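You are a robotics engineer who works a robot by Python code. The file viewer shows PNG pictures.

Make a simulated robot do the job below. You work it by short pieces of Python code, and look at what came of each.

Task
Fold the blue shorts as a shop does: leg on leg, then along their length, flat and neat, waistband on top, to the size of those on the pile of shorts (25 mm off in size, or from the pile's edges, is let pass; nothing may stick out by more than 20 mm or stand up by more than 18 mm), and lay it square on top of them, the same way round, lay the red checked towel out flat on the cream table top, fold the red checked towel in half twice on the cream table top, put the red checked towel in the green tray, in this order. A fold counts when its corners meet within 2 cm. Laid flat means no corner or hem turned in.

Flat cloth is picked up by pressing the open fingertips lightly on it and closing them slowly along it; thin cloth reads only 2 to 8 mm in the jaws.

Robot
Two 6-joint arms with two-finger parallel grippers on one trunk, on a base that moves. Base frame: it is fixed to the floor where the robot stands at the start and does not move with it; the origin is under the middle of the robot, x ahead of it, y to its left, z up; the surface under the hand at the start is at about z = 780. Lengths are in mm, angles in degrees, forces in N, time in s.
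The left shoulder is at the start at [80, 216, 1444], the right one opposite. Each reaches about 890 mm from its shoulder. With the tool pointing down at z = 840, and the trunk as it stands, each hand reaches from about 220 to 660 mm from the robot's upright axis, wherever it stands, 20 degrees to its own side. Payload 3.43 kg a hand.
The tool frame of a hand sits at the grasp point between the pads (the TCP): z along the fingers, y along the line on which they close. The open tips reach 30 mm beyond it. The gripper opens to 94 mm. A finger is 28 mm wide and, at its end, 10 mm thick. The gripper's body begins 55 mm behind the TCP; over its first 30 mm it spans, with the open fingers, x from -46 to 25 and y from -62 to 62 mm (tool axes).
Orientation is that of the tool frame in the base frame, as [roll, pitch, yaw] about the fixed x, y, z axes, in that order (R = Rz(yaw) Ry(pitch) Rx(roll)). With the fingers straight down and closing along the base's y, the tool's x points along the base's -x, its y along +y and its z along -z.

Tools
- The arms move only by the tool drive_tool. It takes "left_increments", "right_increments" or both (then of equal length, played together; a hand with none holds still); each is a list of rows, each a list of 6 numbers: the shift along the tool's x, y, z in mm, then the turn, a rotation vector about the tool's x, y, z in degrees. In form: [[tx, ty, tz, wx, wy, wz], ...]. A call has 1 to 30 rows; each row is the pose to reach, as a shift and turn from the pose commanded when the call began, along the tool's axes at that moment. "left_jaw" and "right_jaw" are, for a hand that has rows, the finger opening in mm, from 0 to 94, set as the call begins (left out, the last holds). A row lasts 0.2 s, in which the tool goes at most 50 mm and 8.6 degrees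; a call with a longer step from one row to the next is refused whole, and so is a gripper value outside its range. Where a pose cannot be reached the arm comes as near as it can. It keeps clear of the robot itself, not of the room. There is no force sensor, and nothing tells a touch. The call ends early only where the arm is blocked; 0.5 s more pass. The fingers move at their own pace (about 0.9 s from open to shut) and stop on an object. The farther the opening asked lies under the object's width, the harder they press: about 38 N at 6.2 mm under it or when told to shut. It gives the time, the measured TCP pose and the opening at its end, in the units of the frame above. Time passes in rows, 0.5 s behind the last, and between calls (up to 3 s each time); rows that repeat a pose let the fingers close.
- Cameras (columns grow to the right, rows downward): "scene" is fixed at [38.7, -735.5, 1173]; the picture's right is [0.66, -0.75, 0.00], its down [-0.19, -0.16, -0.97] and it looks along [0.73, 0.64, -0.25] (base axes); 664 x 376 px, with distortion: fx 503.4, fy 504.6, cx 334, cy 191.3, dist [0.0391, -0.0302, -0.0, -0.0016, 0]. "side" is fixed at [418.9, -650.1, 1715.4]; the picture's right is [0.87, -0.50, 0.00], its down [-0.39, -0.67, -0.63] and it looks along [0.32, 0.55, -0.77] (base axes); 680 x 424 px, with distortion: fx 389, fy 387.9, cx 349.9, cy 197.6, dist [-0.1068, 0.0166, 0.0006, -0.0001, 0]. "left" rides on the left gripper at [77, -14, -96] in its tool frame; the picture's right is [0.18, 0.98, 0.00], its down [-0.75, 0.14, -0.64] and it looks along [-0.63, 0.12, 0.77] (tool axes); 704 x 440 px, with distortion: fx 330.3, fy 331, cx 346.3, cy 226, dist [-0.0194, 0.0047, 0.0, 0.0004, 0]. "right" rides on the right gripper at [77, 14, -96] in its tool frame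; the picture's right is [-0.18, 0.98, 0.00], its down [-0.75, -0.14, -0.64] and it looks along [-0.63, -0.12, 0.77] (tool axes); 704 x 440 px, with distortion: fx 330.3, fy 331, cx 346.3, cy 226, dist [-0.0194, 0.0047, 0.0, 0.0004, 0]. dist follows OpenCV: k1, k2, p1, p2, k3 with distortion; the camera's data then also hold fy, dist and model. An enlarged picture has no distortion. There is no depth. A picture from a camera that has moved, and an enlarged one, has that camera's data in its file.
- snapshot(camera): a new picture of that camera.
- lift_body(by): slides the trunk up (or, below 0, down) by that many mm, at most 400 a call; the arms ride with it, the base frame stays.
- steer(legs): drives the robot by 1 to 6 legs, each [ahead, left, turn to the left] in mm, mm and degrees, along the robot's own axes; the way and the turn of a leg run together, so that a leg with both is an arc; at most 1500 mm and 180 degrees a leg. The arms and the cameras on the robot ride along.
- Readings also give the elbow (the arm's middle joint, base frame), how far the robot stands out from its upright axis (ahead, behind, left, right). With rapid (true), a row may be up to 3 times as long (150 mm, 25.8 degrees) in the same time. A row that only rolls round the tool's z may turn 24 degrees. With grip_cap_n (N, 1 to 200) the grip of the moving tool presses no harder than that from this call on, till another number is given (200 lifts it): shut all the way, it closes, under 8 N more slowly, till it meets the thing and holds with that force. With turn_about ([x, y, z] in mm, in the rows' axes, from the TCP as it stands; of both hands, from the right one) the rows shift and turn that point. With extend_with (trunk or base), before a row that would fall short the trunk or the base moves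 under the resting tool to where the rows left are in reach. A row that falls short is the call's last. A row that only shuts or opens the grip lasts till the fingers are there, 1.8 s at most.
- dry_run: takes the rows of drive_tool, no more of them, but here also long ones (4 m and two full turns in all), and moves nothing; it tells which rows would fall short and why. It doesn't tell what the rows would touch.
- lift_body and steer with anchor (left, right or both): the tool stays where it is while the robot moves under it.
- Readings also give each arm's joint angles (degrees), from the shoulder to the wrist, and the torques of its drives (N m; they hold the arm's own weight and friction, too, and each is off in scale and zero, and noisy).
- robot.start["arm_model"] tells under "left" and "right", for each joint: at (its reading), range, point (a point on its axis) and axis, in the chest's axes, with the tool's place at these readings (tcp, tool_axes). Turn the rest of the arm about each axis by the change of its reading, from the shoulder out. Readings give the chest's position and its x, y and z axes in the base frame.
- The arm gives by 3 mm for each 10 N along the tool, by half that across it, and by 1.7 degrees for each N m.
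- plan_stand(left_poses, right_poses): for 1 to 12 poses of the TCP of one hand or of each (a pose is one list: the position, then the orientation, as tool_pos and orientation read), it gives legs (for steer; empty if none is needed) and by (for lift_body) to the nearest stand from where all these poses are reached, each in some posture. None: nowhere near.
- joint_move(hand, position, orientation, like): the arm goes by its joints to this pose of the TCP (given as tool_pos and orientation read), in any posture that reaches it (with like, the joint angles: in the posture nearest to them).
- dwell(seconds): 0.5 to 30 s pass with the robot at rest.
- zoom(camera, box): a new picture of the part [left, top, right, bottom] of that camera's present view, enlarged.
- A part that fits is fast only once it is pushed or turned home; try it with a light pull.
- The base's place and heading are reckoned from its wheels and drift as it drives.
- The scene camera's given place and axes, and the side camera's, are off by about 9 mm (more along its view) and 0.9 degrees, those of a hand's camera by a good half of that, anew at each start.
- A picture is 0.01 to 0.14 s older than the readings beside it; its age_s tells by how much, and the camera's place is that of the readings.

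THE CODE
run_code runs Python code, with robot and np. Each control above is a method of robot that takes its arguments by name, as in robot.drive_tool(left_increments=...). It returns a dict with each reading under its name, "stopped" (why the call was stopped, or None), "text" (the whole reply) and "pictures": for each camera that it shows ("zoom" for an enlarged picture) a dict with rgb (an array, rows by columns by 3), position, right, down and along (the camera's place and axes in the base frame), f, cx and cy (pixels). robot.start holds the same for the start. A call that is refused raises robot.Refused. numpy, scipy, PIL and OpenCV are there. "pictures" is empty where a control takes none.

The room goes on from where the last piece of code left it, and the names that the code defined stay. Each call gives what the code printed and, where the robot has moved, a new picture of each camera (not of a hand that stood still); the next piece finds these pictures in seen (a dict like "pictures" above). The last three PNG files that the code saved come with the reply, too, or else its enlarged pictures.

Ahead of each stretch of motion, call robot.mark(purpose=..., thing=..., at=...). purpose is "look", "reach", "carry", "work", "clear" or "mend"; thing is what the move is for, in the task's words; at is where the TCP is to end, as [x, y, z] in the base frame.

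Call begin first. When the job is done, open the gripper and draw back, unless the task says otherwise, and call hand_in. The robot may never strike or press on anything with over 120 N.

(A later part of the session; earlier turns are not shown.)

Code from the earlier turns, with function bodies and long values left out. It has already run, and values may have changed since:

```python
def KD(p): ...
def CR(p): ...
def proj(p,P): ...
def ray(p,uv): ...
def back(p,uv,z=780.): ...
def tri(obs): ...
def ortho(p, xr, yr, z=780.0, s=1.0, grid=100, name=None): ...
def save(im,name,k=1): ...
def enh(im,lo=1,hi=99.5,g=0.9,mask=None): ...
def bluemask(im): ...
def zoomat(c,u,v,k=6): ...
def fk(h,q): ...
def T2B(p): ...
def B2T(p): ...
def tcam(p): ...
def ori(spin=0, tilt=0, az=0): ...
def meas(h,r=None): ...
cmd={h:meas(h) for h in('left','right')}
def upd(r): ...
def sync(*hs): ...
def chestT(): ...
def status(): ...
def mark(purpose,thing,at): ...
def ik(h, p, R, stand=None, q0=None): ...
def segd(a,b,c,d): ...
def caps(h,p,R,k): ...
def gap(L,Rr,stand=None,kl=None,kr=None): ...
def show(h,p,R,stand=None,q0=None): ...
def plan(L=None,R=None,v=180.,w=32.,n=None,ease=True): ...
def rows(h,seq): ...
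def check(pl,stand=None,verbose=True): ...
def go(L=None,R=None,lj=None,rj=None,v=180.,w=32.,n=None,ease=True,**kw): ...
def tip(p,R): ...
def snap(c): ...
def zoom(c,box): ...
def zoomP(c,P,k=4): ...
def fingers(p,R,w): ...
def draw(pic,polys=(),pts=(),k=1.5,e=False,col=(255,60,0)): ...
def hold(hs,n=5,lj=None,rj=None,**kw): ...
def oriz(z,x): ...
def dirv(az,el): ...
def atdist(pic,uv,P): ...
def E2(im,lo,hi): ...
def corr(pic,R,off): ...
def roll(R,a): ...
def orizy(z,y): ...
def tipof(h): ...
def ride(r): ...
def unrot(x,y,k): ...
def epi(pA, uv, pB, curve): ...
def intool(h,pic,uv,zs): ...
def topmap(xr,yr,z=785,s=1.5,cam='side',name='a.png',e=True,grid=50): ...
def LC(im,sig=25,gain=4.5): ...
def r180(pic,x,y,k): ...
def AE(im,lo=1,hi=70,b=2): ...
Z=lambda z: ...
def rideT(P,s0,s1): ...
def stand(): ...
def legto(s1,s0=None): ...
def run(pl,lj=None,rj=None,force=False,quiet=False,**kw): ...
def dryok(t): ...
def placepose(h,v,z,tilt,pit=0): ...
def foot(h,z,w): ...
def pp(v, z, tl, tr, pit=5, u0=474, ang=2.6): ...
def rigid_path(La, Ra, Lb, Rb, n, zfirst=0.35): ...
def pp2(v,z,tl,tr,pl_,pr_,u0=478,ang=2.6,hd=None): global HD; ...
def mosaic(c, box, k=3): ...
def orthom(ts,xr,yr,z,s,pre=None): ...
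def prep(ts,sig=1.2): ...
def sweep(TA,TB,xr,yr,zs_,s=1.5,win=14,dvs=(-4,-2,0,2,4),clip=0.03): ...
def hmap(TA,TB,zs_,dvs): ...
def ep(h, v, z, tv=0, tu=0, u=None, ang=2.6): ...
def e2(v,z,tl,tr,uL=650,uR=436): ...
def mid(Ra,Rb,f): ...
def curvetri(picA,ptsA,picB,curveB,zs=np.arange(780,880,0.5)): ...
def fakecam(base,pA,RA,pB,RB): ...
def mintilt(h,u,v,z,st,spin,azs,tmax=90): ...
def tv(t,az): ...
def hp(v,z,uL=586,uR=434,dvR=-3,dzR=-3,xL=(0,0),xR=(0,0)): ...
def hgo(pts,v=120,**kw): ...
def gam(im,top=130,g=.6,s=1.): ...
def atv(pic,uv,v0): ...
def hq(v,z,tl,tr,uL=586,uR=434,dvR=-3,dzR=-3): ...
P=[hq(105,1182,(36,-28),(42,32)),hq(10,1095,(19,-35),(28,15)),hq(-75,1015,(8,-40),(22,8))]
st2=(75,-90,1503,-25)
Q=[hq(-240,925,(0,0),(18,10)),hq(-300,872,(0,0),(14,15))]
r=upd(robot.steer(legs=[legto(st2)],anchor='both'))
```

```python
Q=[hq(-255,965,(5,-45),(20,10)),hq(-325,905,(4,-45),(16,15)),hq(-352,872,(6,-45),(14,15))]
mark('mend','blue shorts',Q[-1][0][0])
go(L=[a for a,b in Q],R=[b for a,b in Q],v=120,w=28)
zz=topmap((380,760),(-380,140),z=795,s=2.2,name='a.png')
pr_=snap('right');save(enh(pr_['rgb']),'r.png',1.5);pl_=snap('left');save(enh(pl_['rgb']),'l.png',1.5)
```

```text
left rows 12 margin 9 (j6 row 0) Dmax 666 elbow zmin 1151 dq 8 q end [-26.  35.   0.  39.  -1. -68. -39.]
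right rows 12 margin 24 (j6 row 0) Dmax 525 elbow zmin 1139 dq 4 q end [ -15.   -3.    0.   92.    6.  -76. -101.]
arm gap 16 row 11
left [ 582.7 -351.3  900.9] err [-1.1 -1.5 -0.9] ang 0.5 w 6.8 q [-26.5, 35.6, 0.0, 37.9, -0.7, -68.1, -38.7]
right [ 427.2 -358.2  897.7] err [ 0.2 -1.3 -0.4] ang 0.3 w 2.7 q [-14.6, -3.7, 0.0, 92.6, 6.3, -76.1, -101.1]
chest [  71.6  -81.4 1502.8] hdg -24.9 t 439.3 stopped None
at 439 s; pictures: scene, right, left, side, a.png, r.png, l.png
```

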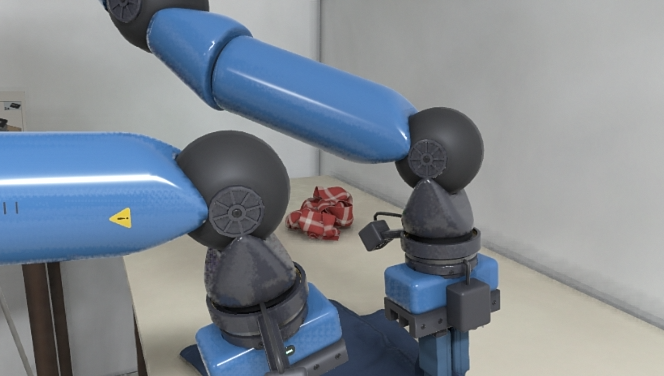

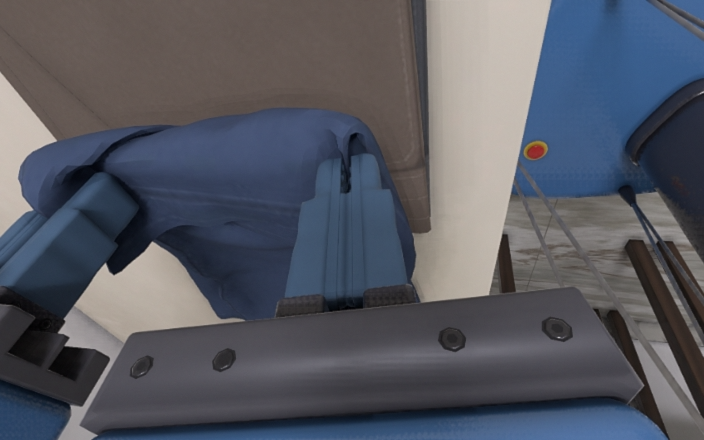

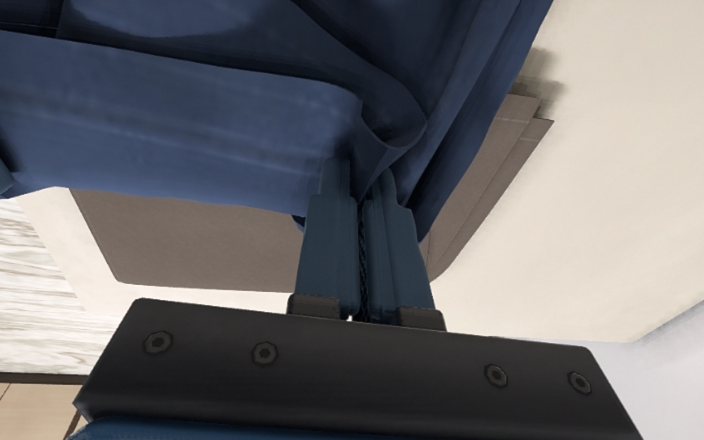

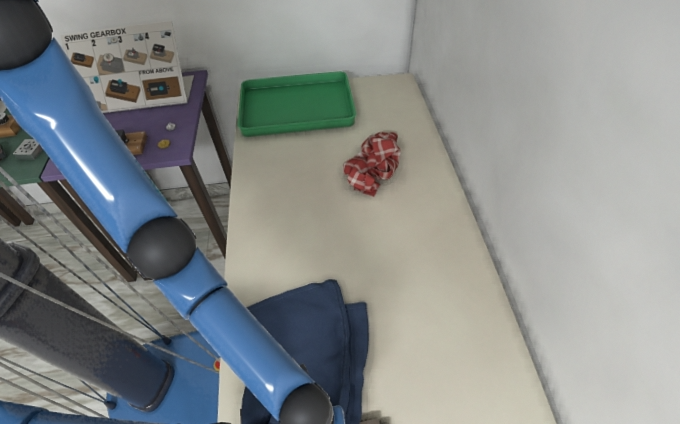

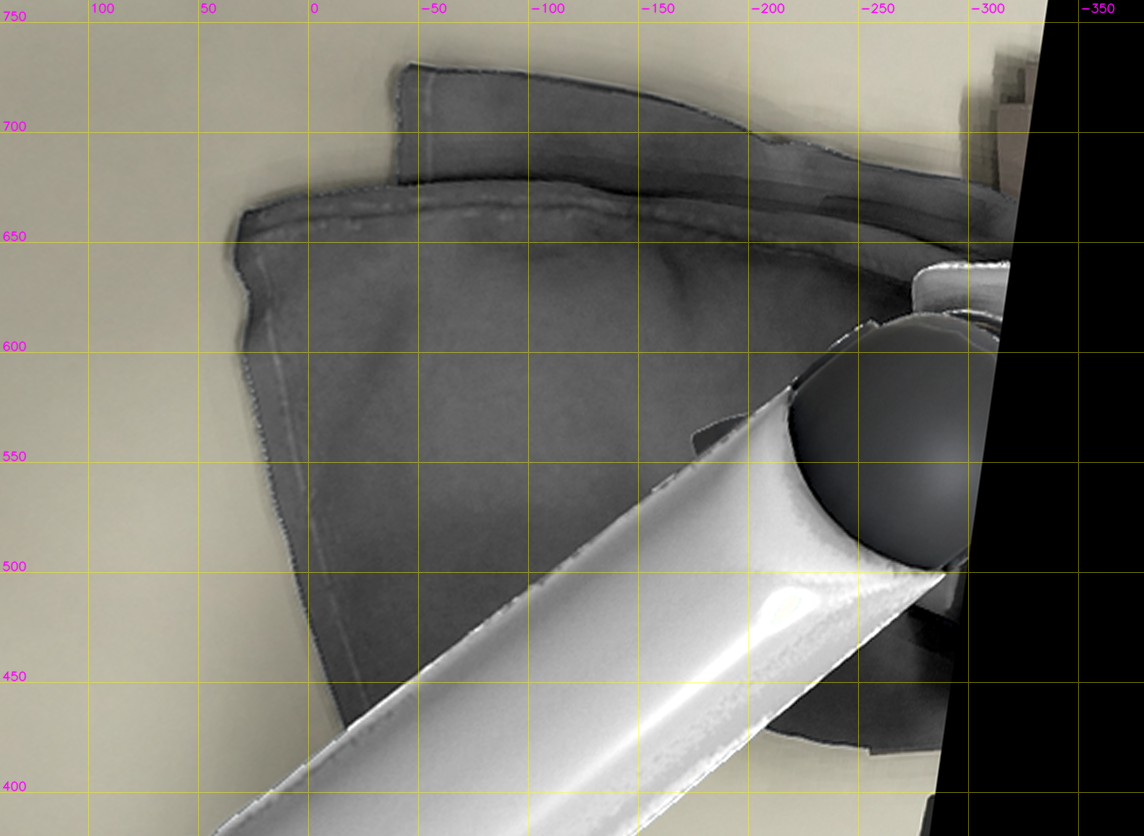

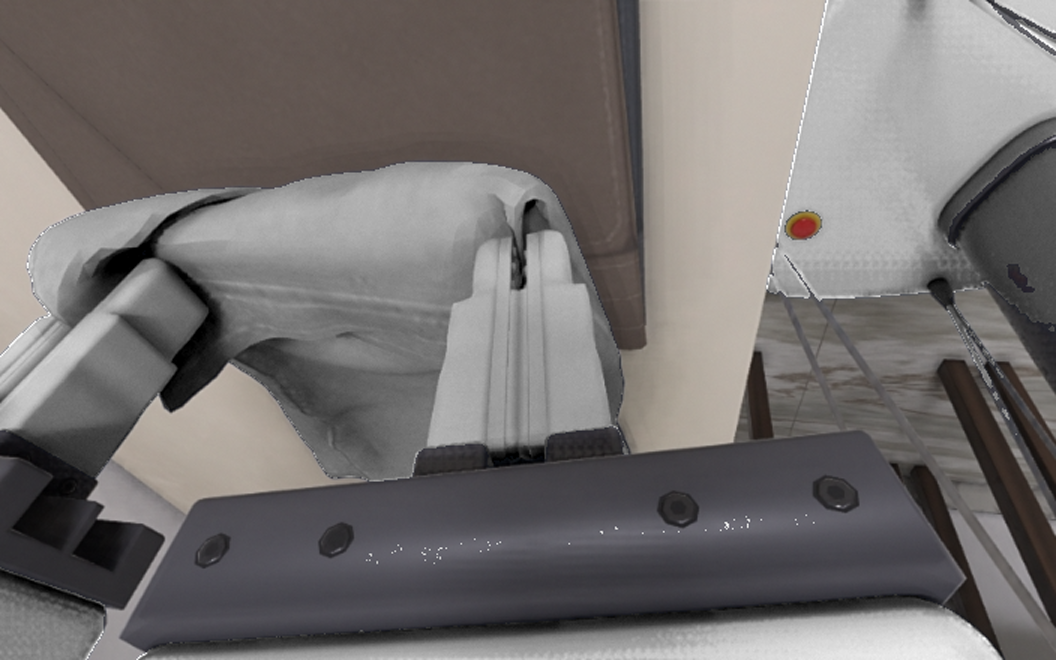

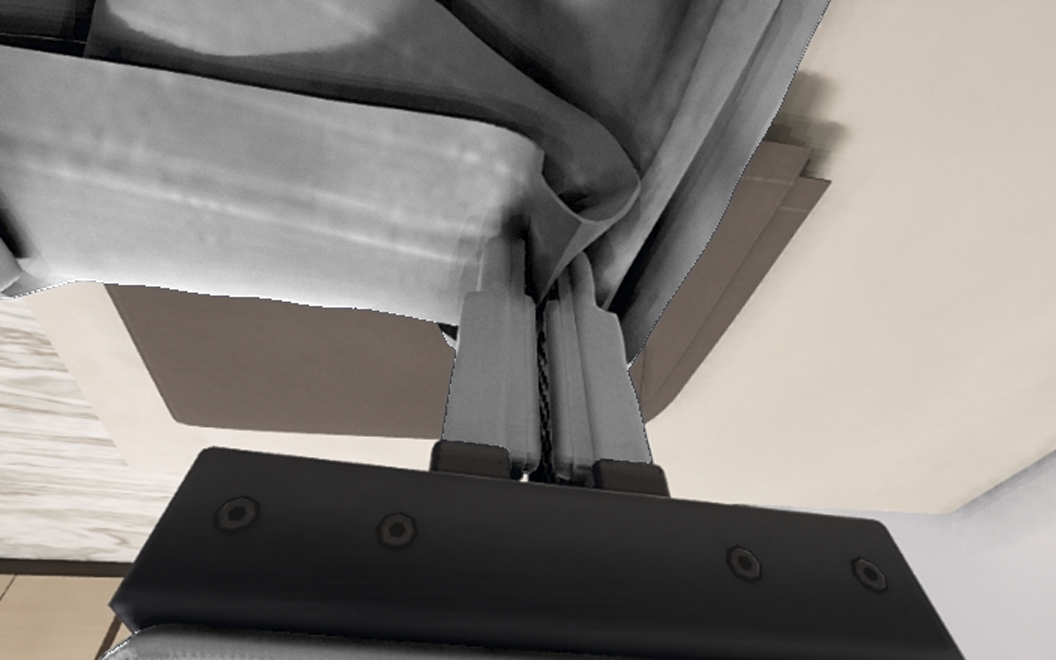

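```python
mark('clear','blue shorts',[600,-380,1010])
a0,b0=cmd['left'],cmd['right']
run({'left':[a0]*3,'right':[b0]*3},lj=40,rj=34,quiet=True)
a1,b1=hq(-365,925,(6,-45),(12,15),uL=592,uR=428); a2_,b2_=hq(-400,990,(8,-45),(10,15),uL=600,uR=415)
go(L=[a1,a2_],R=[b1,b2_],v=150)
zz=topmap((380,760),(-380,140),z=795,s=2.2,name='a.png')
pr_=snap('right');save(enh(pr_['rgb']),'r.png',1.8);pl_=snap('left');save(enh(pl_['rgb']),'l.png',1.8)
```

```text
left rows 6 margin 29 (j6 row 5) Dmax 658 elbow zmin 1222 dq 5 q end [-28.  38.   0.  56.  -1. -86. -37.]
right rows 6 margin 13 (j6 row 5) Dmax 513 elbow zmin 1139 dq 6 q end [  -7.   -1.    0.  112.    6. -102. -106.]
arm gap 18 row 0
left [ 598.7 -397.9 1018.6] err [ 1.7 -0.8 -1.1] ang 0.5 w 39.9 q [-28.3, 38.4, 0.0, 54.6, -1.2, -85.4, -37.0]
right [ 408.4 -403.8 1016.2] err [-1.6  0.5 -0.3] ang 0.3 w 33.5 q [-7.2, -1.7, 0.0, 112.6, 5.6, -102.1, -106.0]
chest [  71.9  -81.6 1502.8] hdg -24.9 t 442.4 stopped None
at 442 s; pictures: scene, right, left, side, a.png, r.png, l.png
```

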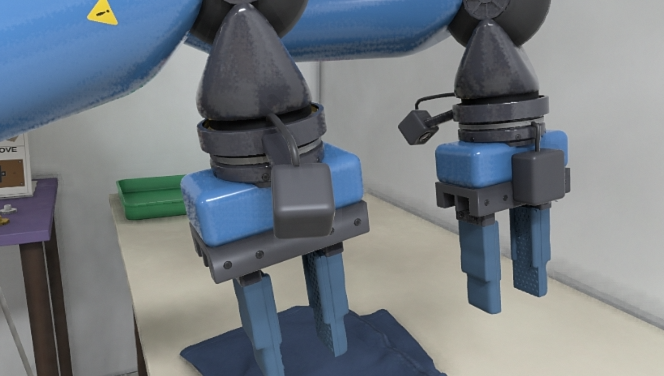

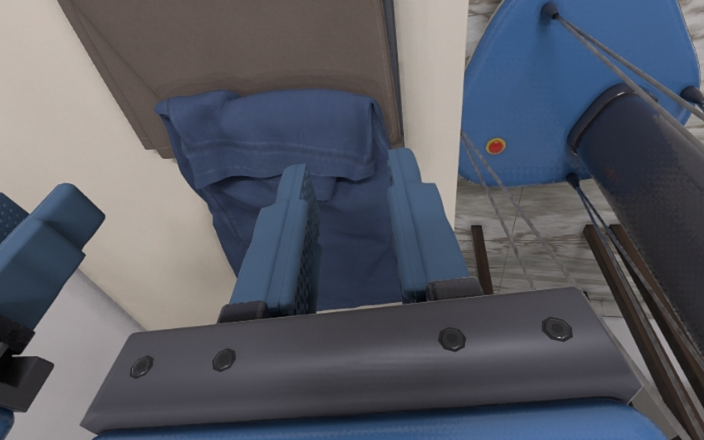

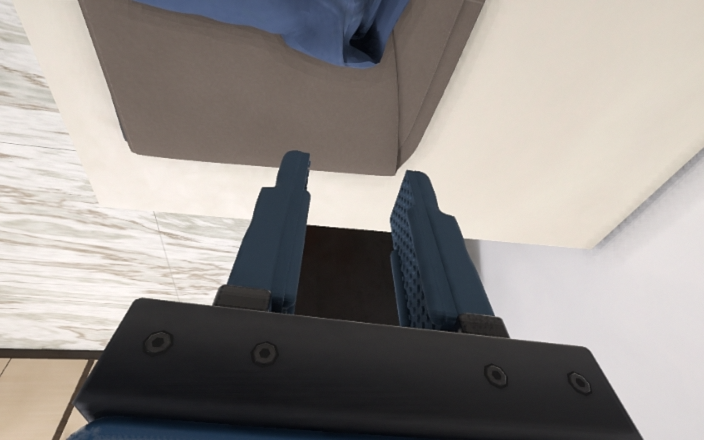

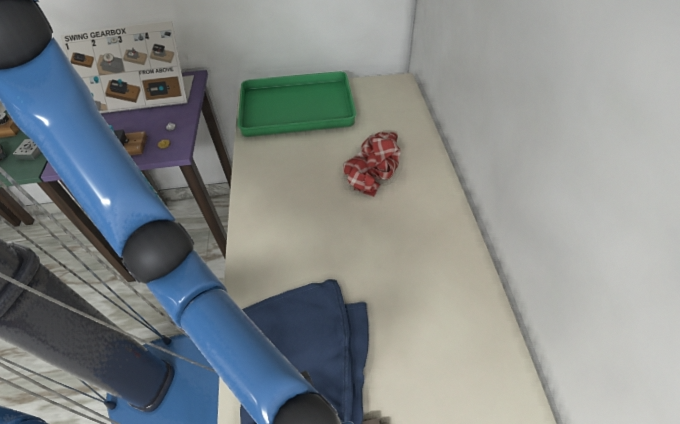

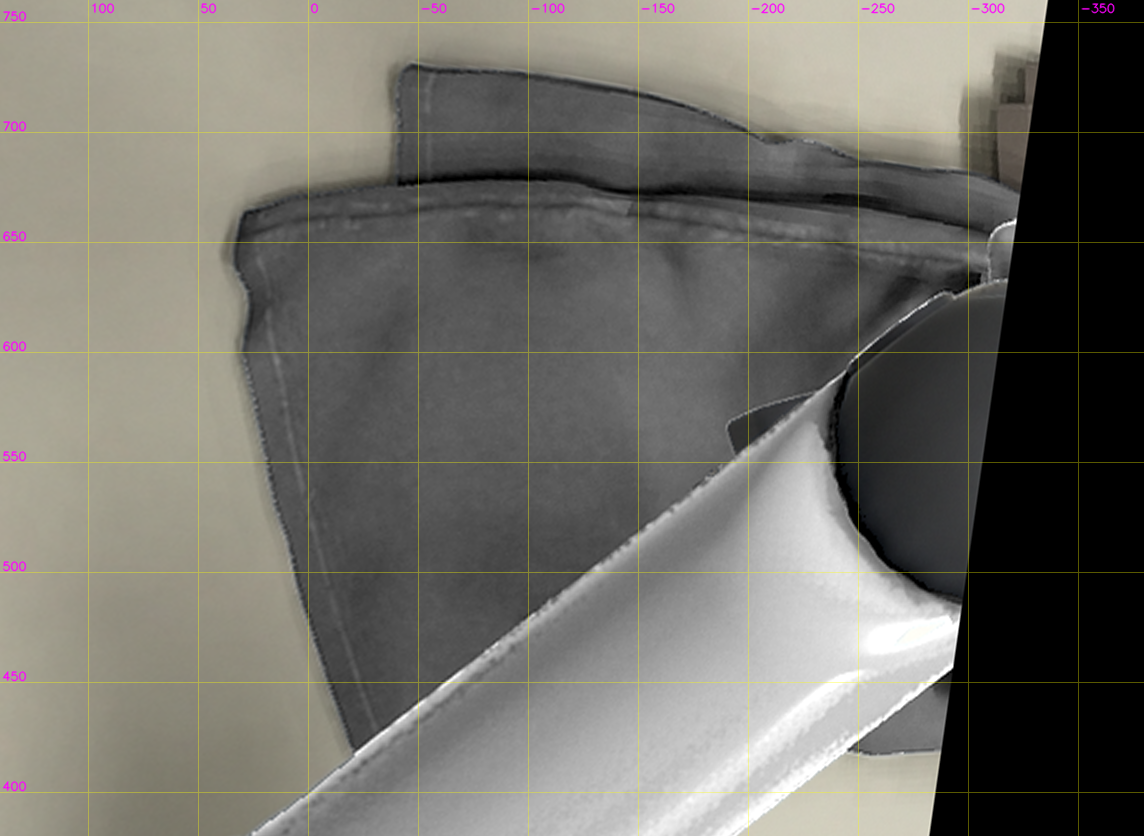

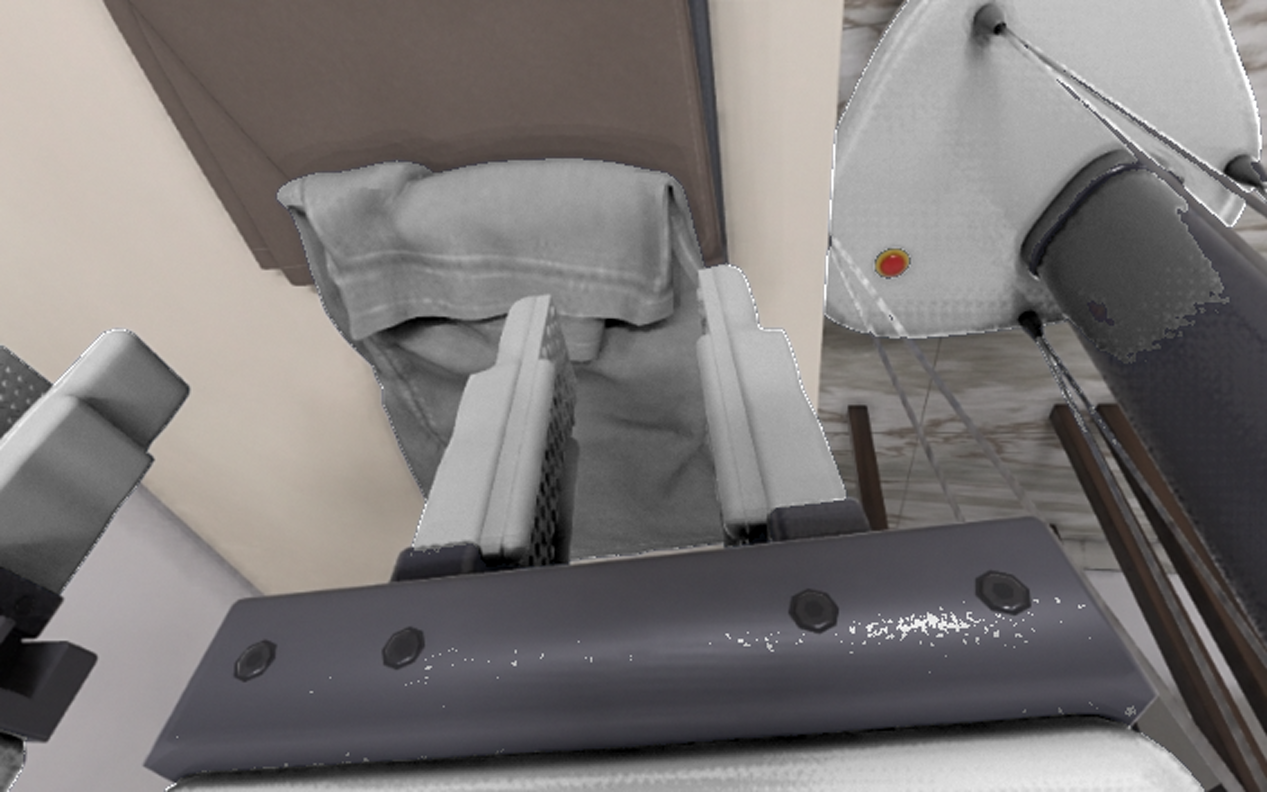

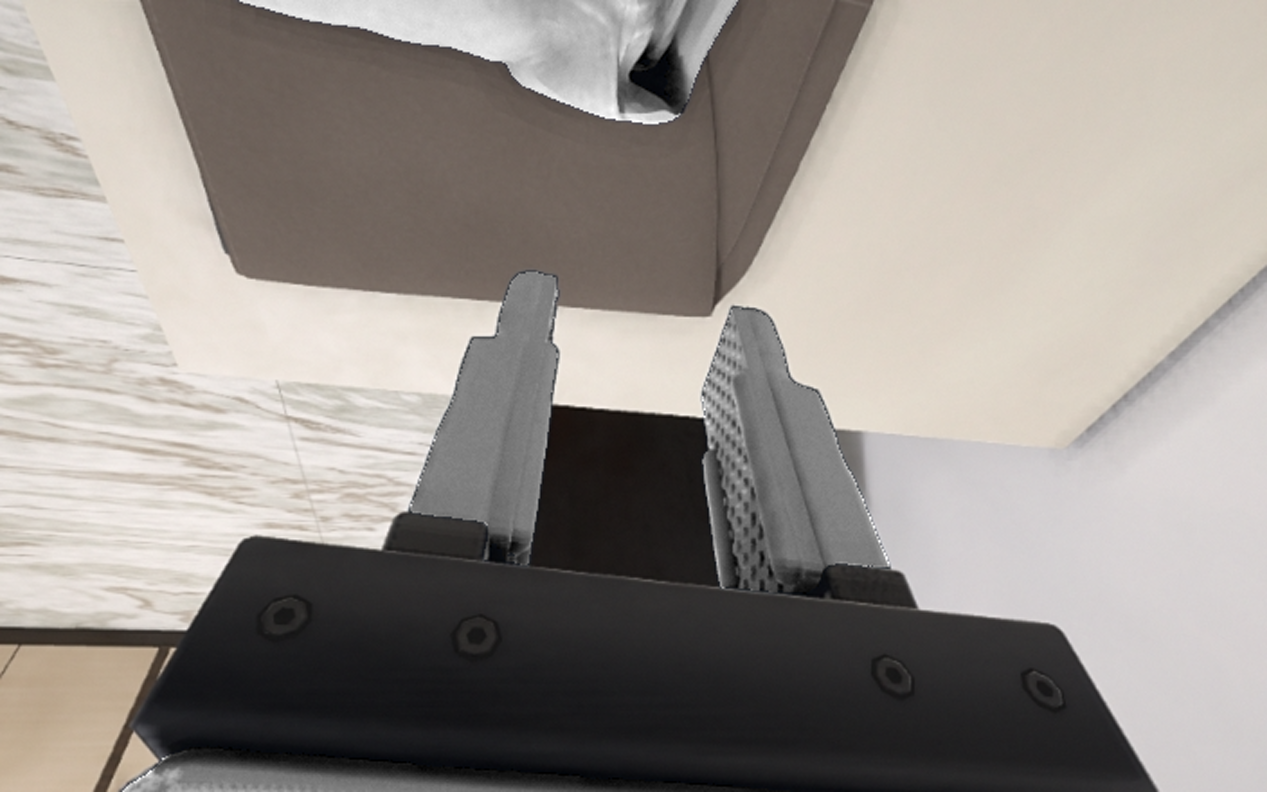

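```python
zE=pr_;zF=pl_
z1=zoom('right',[140,70,410,240]); save(enh(z1['rgb']),'a.png',2)
z2=zoom('left',[200,0,440,110]); save(enh(z2['rgb']),'b.png',2)
for nm,uv in (('far fold',(280,195)),('far lip',(355,340)),('lip mid',(450,318)),('lip near',(645,325)),('near',(672,310)),('near fold',(672,175)),('fold mid',(550,158)),('front tip',(597,358)),('front2',(450,375))):
    print(nm,[back(pr_,np.array(uv)/1.8,z).round() for z in (825,840,855,870)])
print(tri([(pr_,(280/1.8,195/1.8)),(pl_,(660/1.8,122/1.8))]),tri([(pr_,(432/1.8,172/1.8)),(pl_,(505/1.8,63/1.8))]))
```

```text
far fold [array([ 641., -388.,  825.]), array([ 627., -393.,  840.]), array([ 613., -398.,  855.]), array([ 599., -403.,  870.])]
far lip [array([ 649., -287.,  825.]), array([ 634., -298.,  840.]), array([ 620., -308.,  855.]), array([ 605., -319.,  870.])]
lip mid [array([ 572., -299.,  825.]), array([ 562., -309.,  840.]), array([ 552., -319.,  855.]), array([ 541., -329.,  870.])]
lip near [array([ 451., -285.,  825.]), array([ 447., -296.,  840.]), array([ 443., -306.,  855.]), array([ 439., -317.,  870.])]
near [array([ 434., -294.,  825.]), array([ 431., -304.,  840.]), array([ 428., -314.,  855.]), array([ 425., -325.,  870.])]
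near fold [array([ 423., -371.,  825.]), array([ 421., -377.,  840.]), array([ 418., -383.,  855.]), array([ 416., -389.,  870.])]
fold mid [array([ 481., -387.,  825.]), array([ 475., -392.,  840.]), array([ 470., -397.,  855.]), array([ 464., -403.,  870.])]
front tip [array([ 485., -262.,  825.]), array([ 480., -274.,  840.]), array([ 474., -286.,  855.]), array([ 468., -298.,  870.])]
front2 [array([ 592., -254.,  825.]), array([ 581., -266.,  840.]), array([ 569., -278.,  855.]), array([ 558., -291.,  870.])]
(array([ 624.5, -399. ,  848.4]), [5.8, 5.8]) (array([ 555.5, -392.6,  820.2]), [9.5, 9.5])
at 442 s; pictures: a.png, b.png
```

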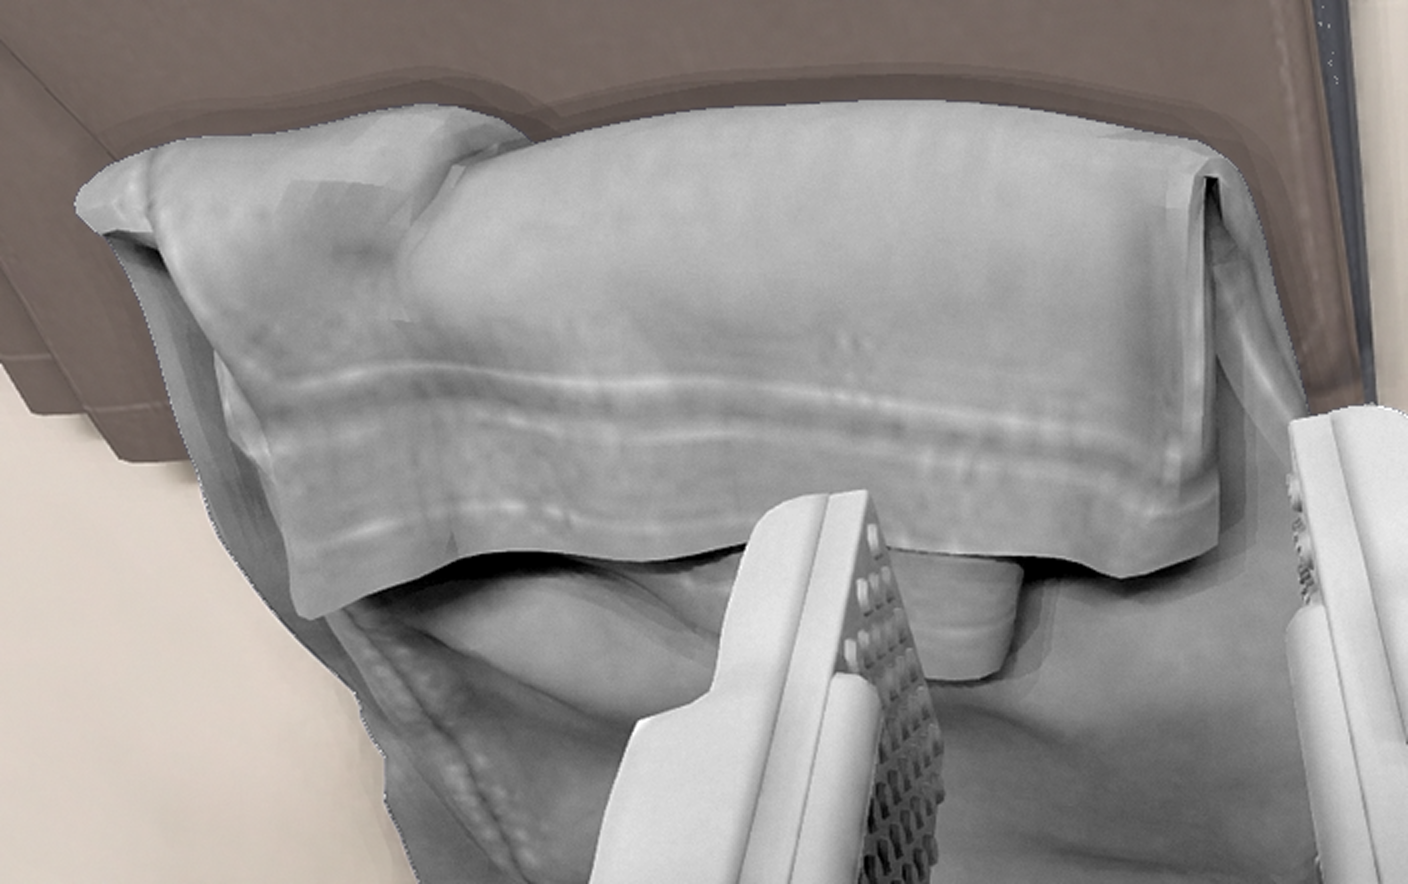

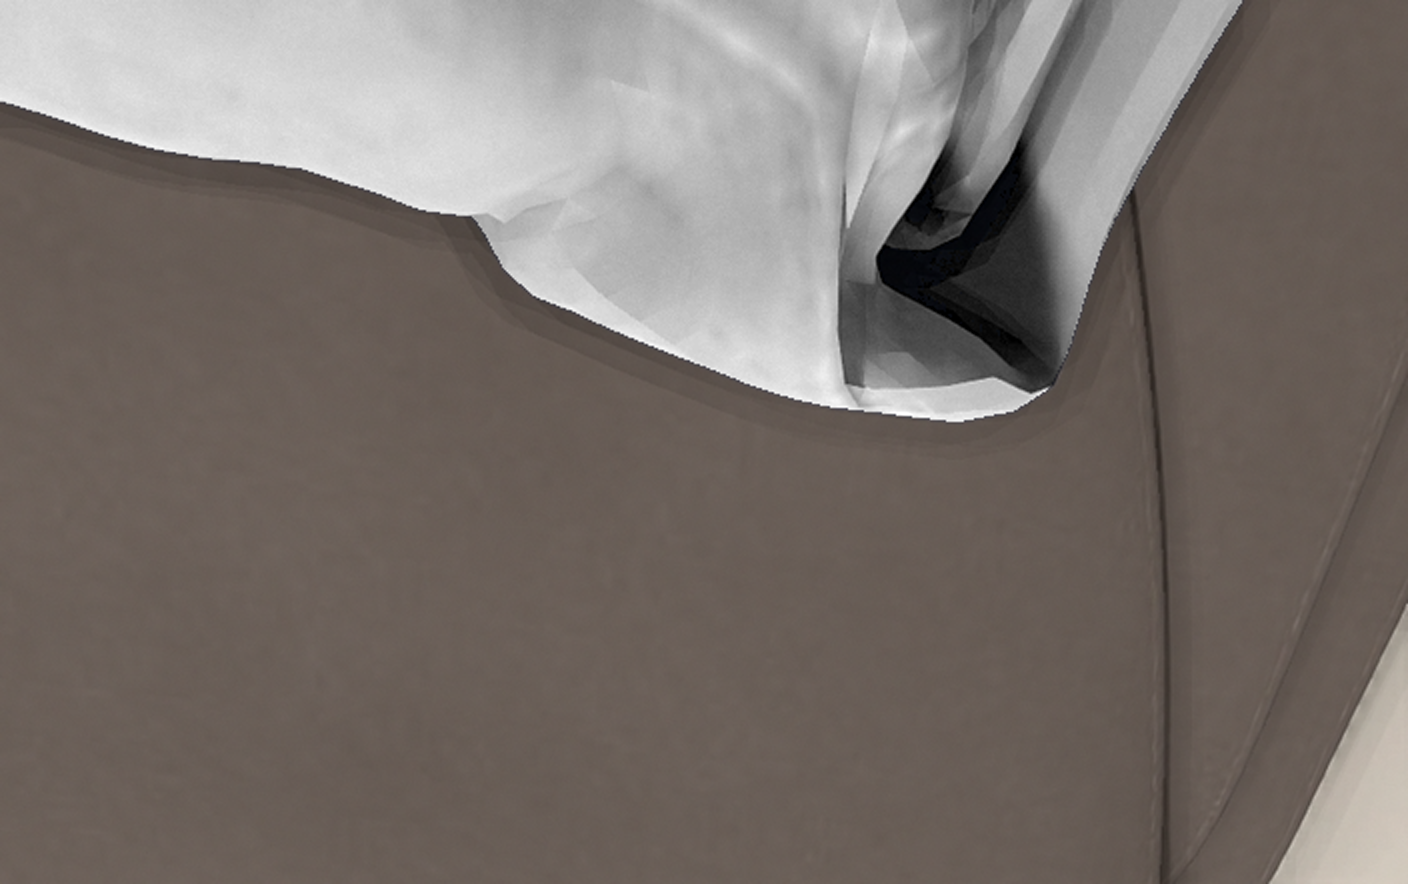

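```python
RF=ori(0,15,-90)
pR=tip([495,-280,890],RF)
Lw=tip([640,-130,960],ori(-100))
mark('mend','waistband of the blue shorts',pR[0])
go(L=[tip([630,-250,985],ori(-95)),Lw],R=[tip([440,-360,960],ori(48,9,-60)),pR],rj=72,lj=50,v=160,w=40)
gR=tip([497,-292,832],RF)
pr_=snap('right');save(draw(pr_,fingers(*gR,72),k=1.8,e=True),'r.png');pl_=snap('left');save(draw(pl_,fingers(*gR,72),k=1.8,e=True),'l.png')
```

```text
left rows 13 margin 12 (j6 row 8) Dmax 629 elbow zmin 1166 dq 5 q end [  -3.   16.    0.   85.   -0. -102.  -73.]
right rows 13 margin 13 (j6 row 0) Dmax 594 elbow zmin 1140 dq 10 q end [-37.  16.   0.  72. -15. -91.  12.]
arm gap 42 row 0
left [ 639.9 -131.4  989.6] err [-0.1 -1.4 -0.4] ang 0.1 w 50.1 q [-2.7, 16.5, 0.0, 85.1, 0.1, -101.6, -72.3]
right [ 493.9 -271.8  919.1] err [-1.1  0.5  0.1] ang 0.3 w 71.5 q [-36.6, 15.9, 0.0, 72.1, -14.7, -91.2, 11.7]
chest [  71.5  -81.7 1502.8] hdg -24.9 t 445.6 stopped None
at 446 s; pictures: scene, right, left, side, r.png, l.png
```

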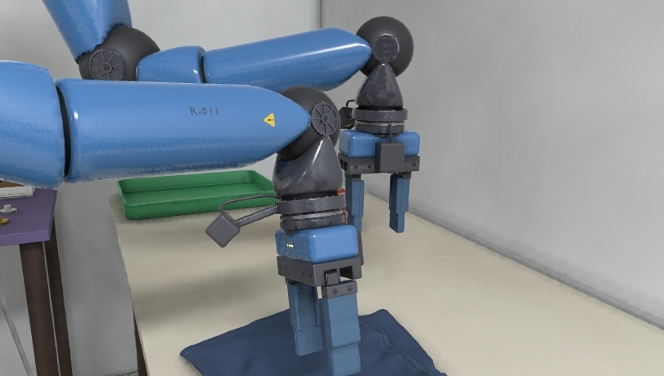

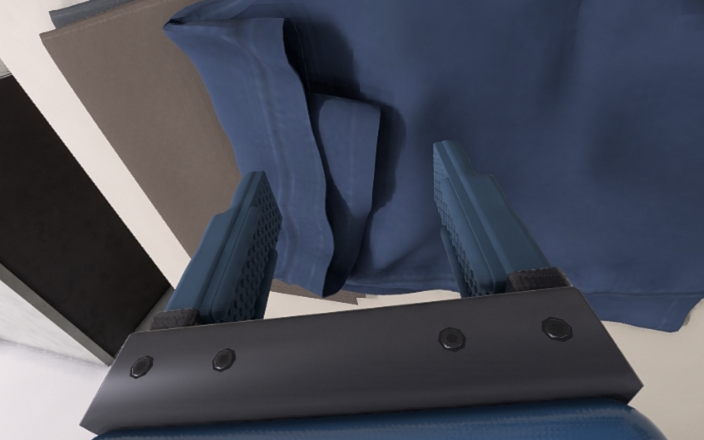

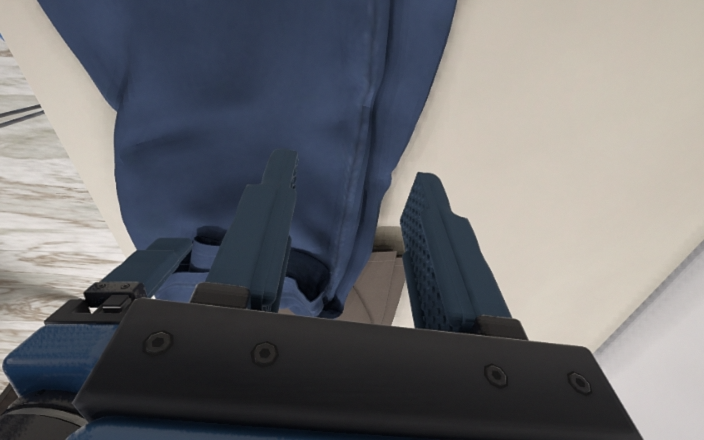

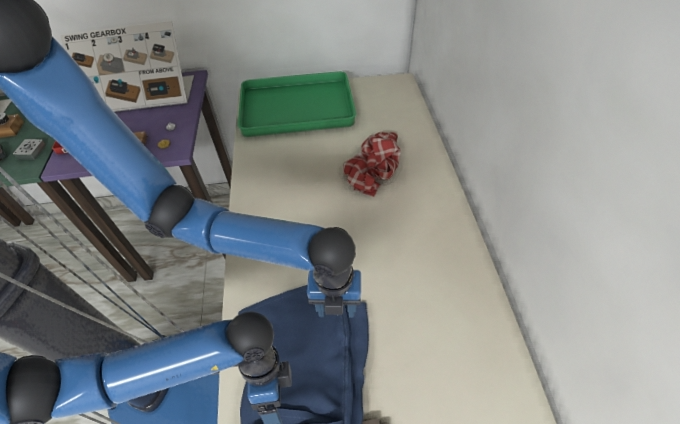

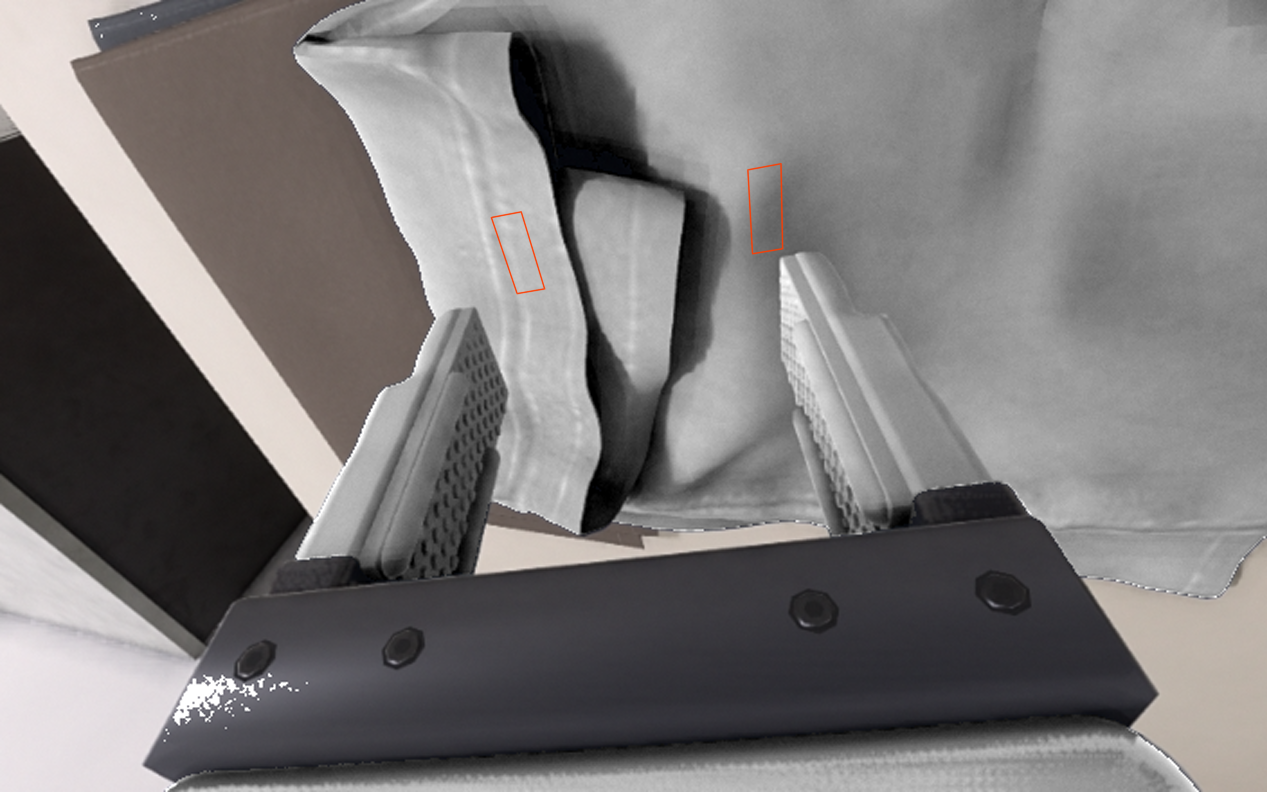

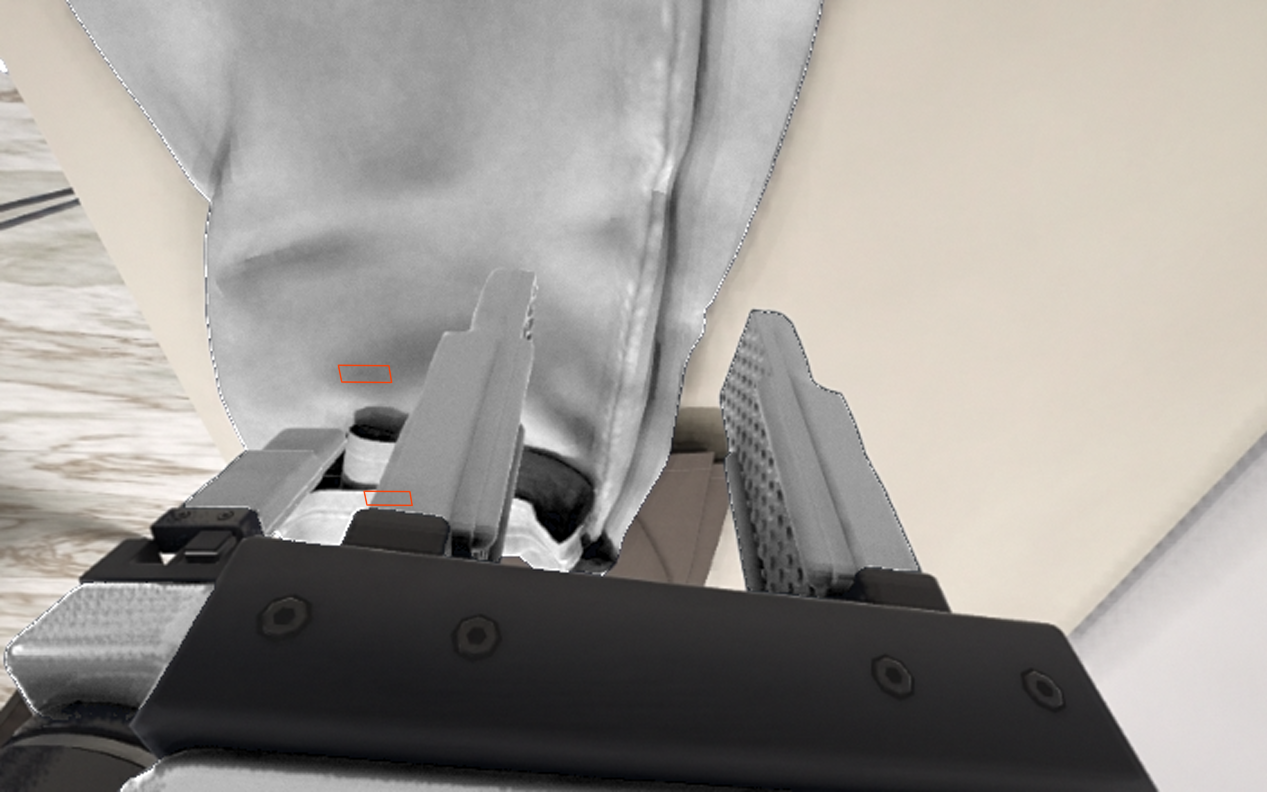

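```python
print('front tip',tri([(zE,(597/1.8,358/1.8)),(pr_,(685/1.8,195/1.8))]))
print('near',tri([(zE,(672/1.8,313/1.8)),(pr_,(510/1.8,33/1.8))]))
print('far',tri([(zE,(355/1.8,340/1.8)),(pr_,(583/1.8,533/1.8))]))
print('nearfold',tri([(zE,(670/1.8,178/1.8)),(pr_,(297/1.8,45/1.8))]))
for uv in ((565,240),(588,350)): print([back(pr_,np.array(uv)/1.8,z).round() for z in (845,860)])
```

```text
front tip (array([ 481.4, -273.3,  839.6]), [1.5, 1.5])
near (array([ 431.4, -309.5,  850.5]), [2.6, 2.6])
far (array([ 600.8, -322.6,  876.2]), [1.0, 1.0])
nearfold (array([ 424.2, -378.2,  845.2]), [3.3, 3.3])
[array([ 492., -312.,  845.]), array([ 485., -305.,  860.])]
[array([ 535., -315.,  845.]), array([ 524., -307.,  860.])]
at 446 s; pictures: none, as the robot has not moved
```

```python
gR=tip([497,-294,836],RF)
go(R=[gR],v=70,quiet=True)
run({'right':[tip([497,-294-d,836],RF) for d in (0,2,5,8,9,9)]},rj=0)
go(R=[tip([497,-318,880],ori(0,8,-90))],v=80)
pr_=snap('right');save(enh(pr_['rgb']),'r.png',1.8);pl_=snap('left');save(enh(pl_['rgb']),'l.png',1.8)
```

```text
right rows 6 margin 35 (j6 row 0) Dmax 630 elbow zmin 1170 dq 0 q end [-34.  18.   0.  59. -15. -80.  12.]
arm gap 56 row 0
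left [ 640.2 -131.2  989.7] err [ 0.2 -1.2 -0.3] ang 0.1 w 50.1 q [-2.7, 16.5, 0.0, 85.1, 0.0, -101.6, -72.3]
right [ 496.1 -293.2  862.9] err [-0.9  2.  -2.1] ang 0.4 w 2.8 q [-33.7, 18.4, 0.0, 58.5, -15.0, -79.8, 11.7]
chest [  71.8  -81.3 1502.8] hdg -24.9 t 453.1 stopped None
right rows 5 margin 27 (j6 row 4) Dmax 623 elbow zmin 1162 dq 4 q end [-28.  15.   0.  73.  -8. -88.   4.]
arm gap 68 row 0
left [ 640.  -131.3  989.8] err [-0.  -1.3 -0.2] ang 0.1 w 50.1 q [-2.7, 16.6, 0.0, 85.1, 0.0, -101.6, -72.3]
right [ 495.5 -313.4  910.1] err [-1.5  0.4  0.4] ang 0.2 w 2.8 q [-28.2, 15.0, 0.0, 72.5, -8.0, -88.2, 3.4]
chest [  71.6  -81.5 1502.8] hdg -24.9 t 454.4 stopped None
at 454 s; pictures: scene, right, side, r.png, l.png
```

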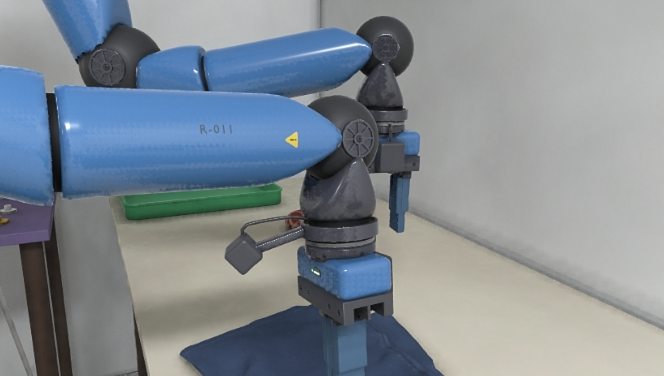

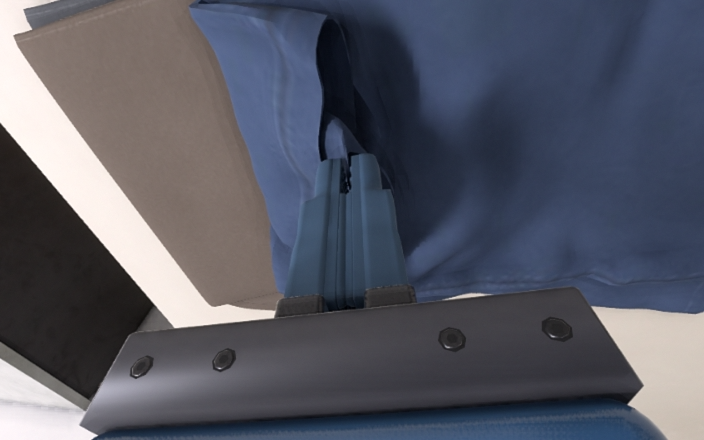

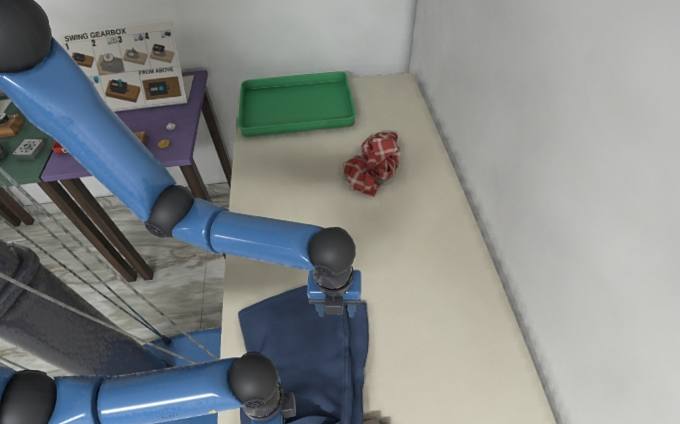

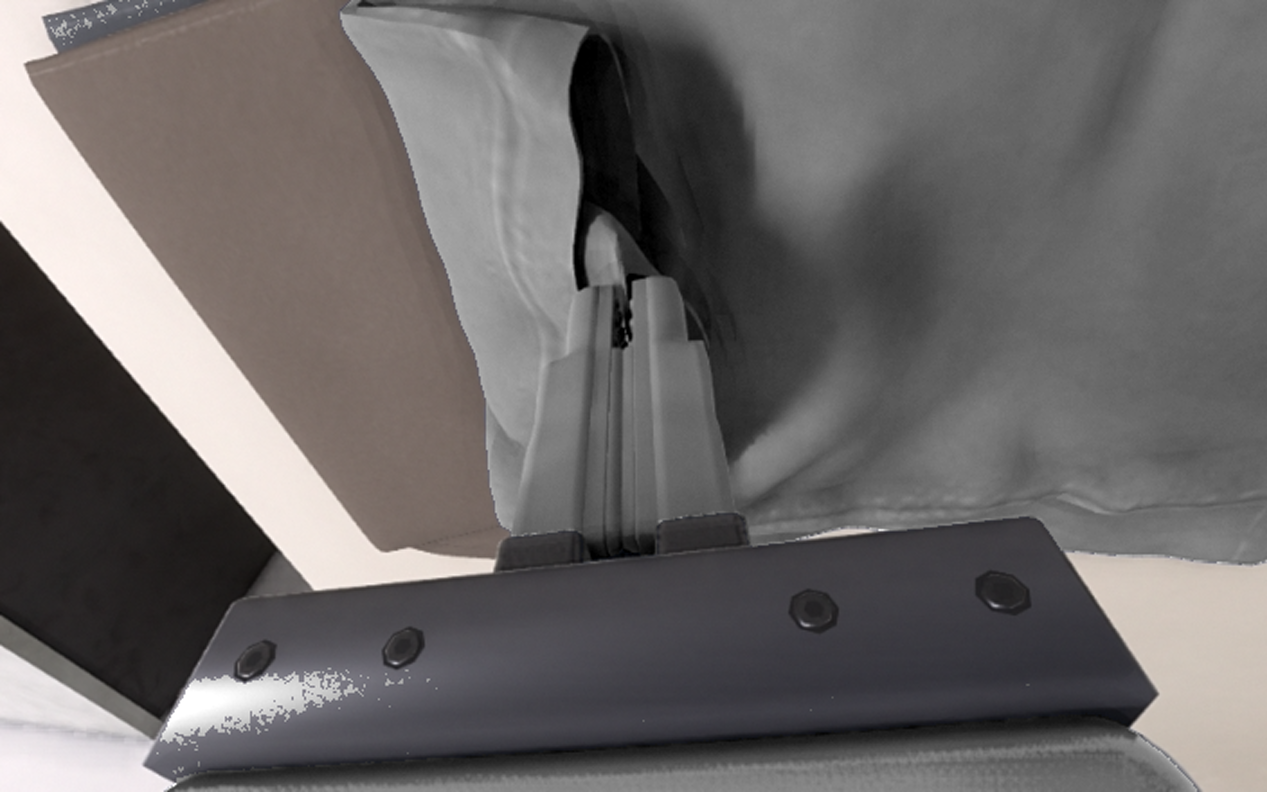

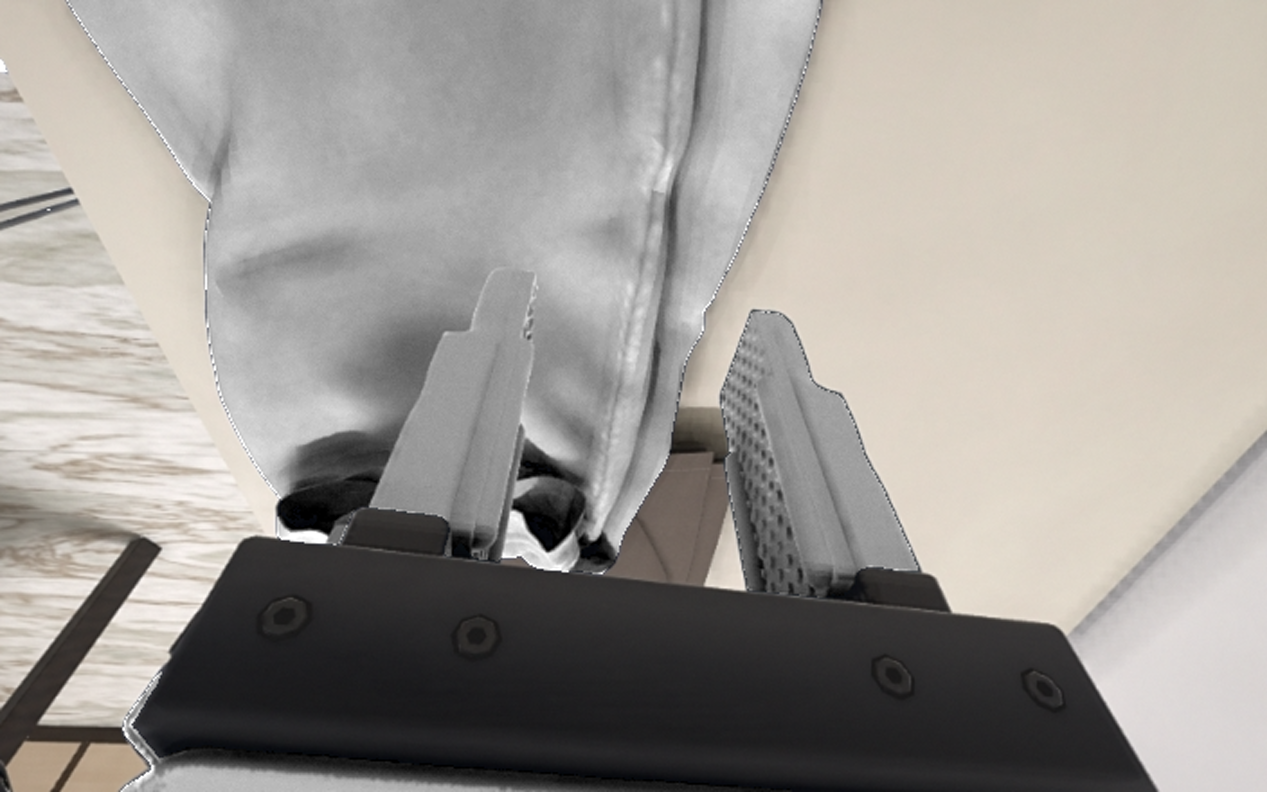

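```python
w=[tip([490,-355,915],ori(0,0)),tip([478,-410,910],ori(0,8,90)),tip([466,-452,872],ori(0,15,90)),tip([461,-470,842],ori(0,18,90))]
mark('mend','waistband of the blue shorts',w[-1][0])
go(R=w,v=110)
pr_=snap('right');save(enh(pr_['rgb']),'r.png',1.8);pl_=snap('left');save(enh(pl_['rgb']),'l.png',1.8)
```

```text
right rows 11 margin 19 (j6 row 5) Dmax 642 elbow zmin 1159 dq 6 q end [  5.  22.   0.  53.  16. -85. -32.]
arm gap 115 row 0
left [ 640.3 -131.3  989.5] err [ 0.3 -1.3 -0.5] ang 0.1 w 50.1 q [-2.7, 16.5, 0.0, 85.1, 0.0, -101.6, -72.3]
right [ 461.  -478.1  868.6] err [-0.   1.1 -1.9] ang 0.3 w 2.9 q [4.7, 22.1, 0.0, 53.2, 15.6, -84.6, -32.2]
chest [  72.   -81.6 1502.8] hdg -24.9 t 457.0 stopped None
at 457 s; pictures: scene, right, side, r.png, l.png
```

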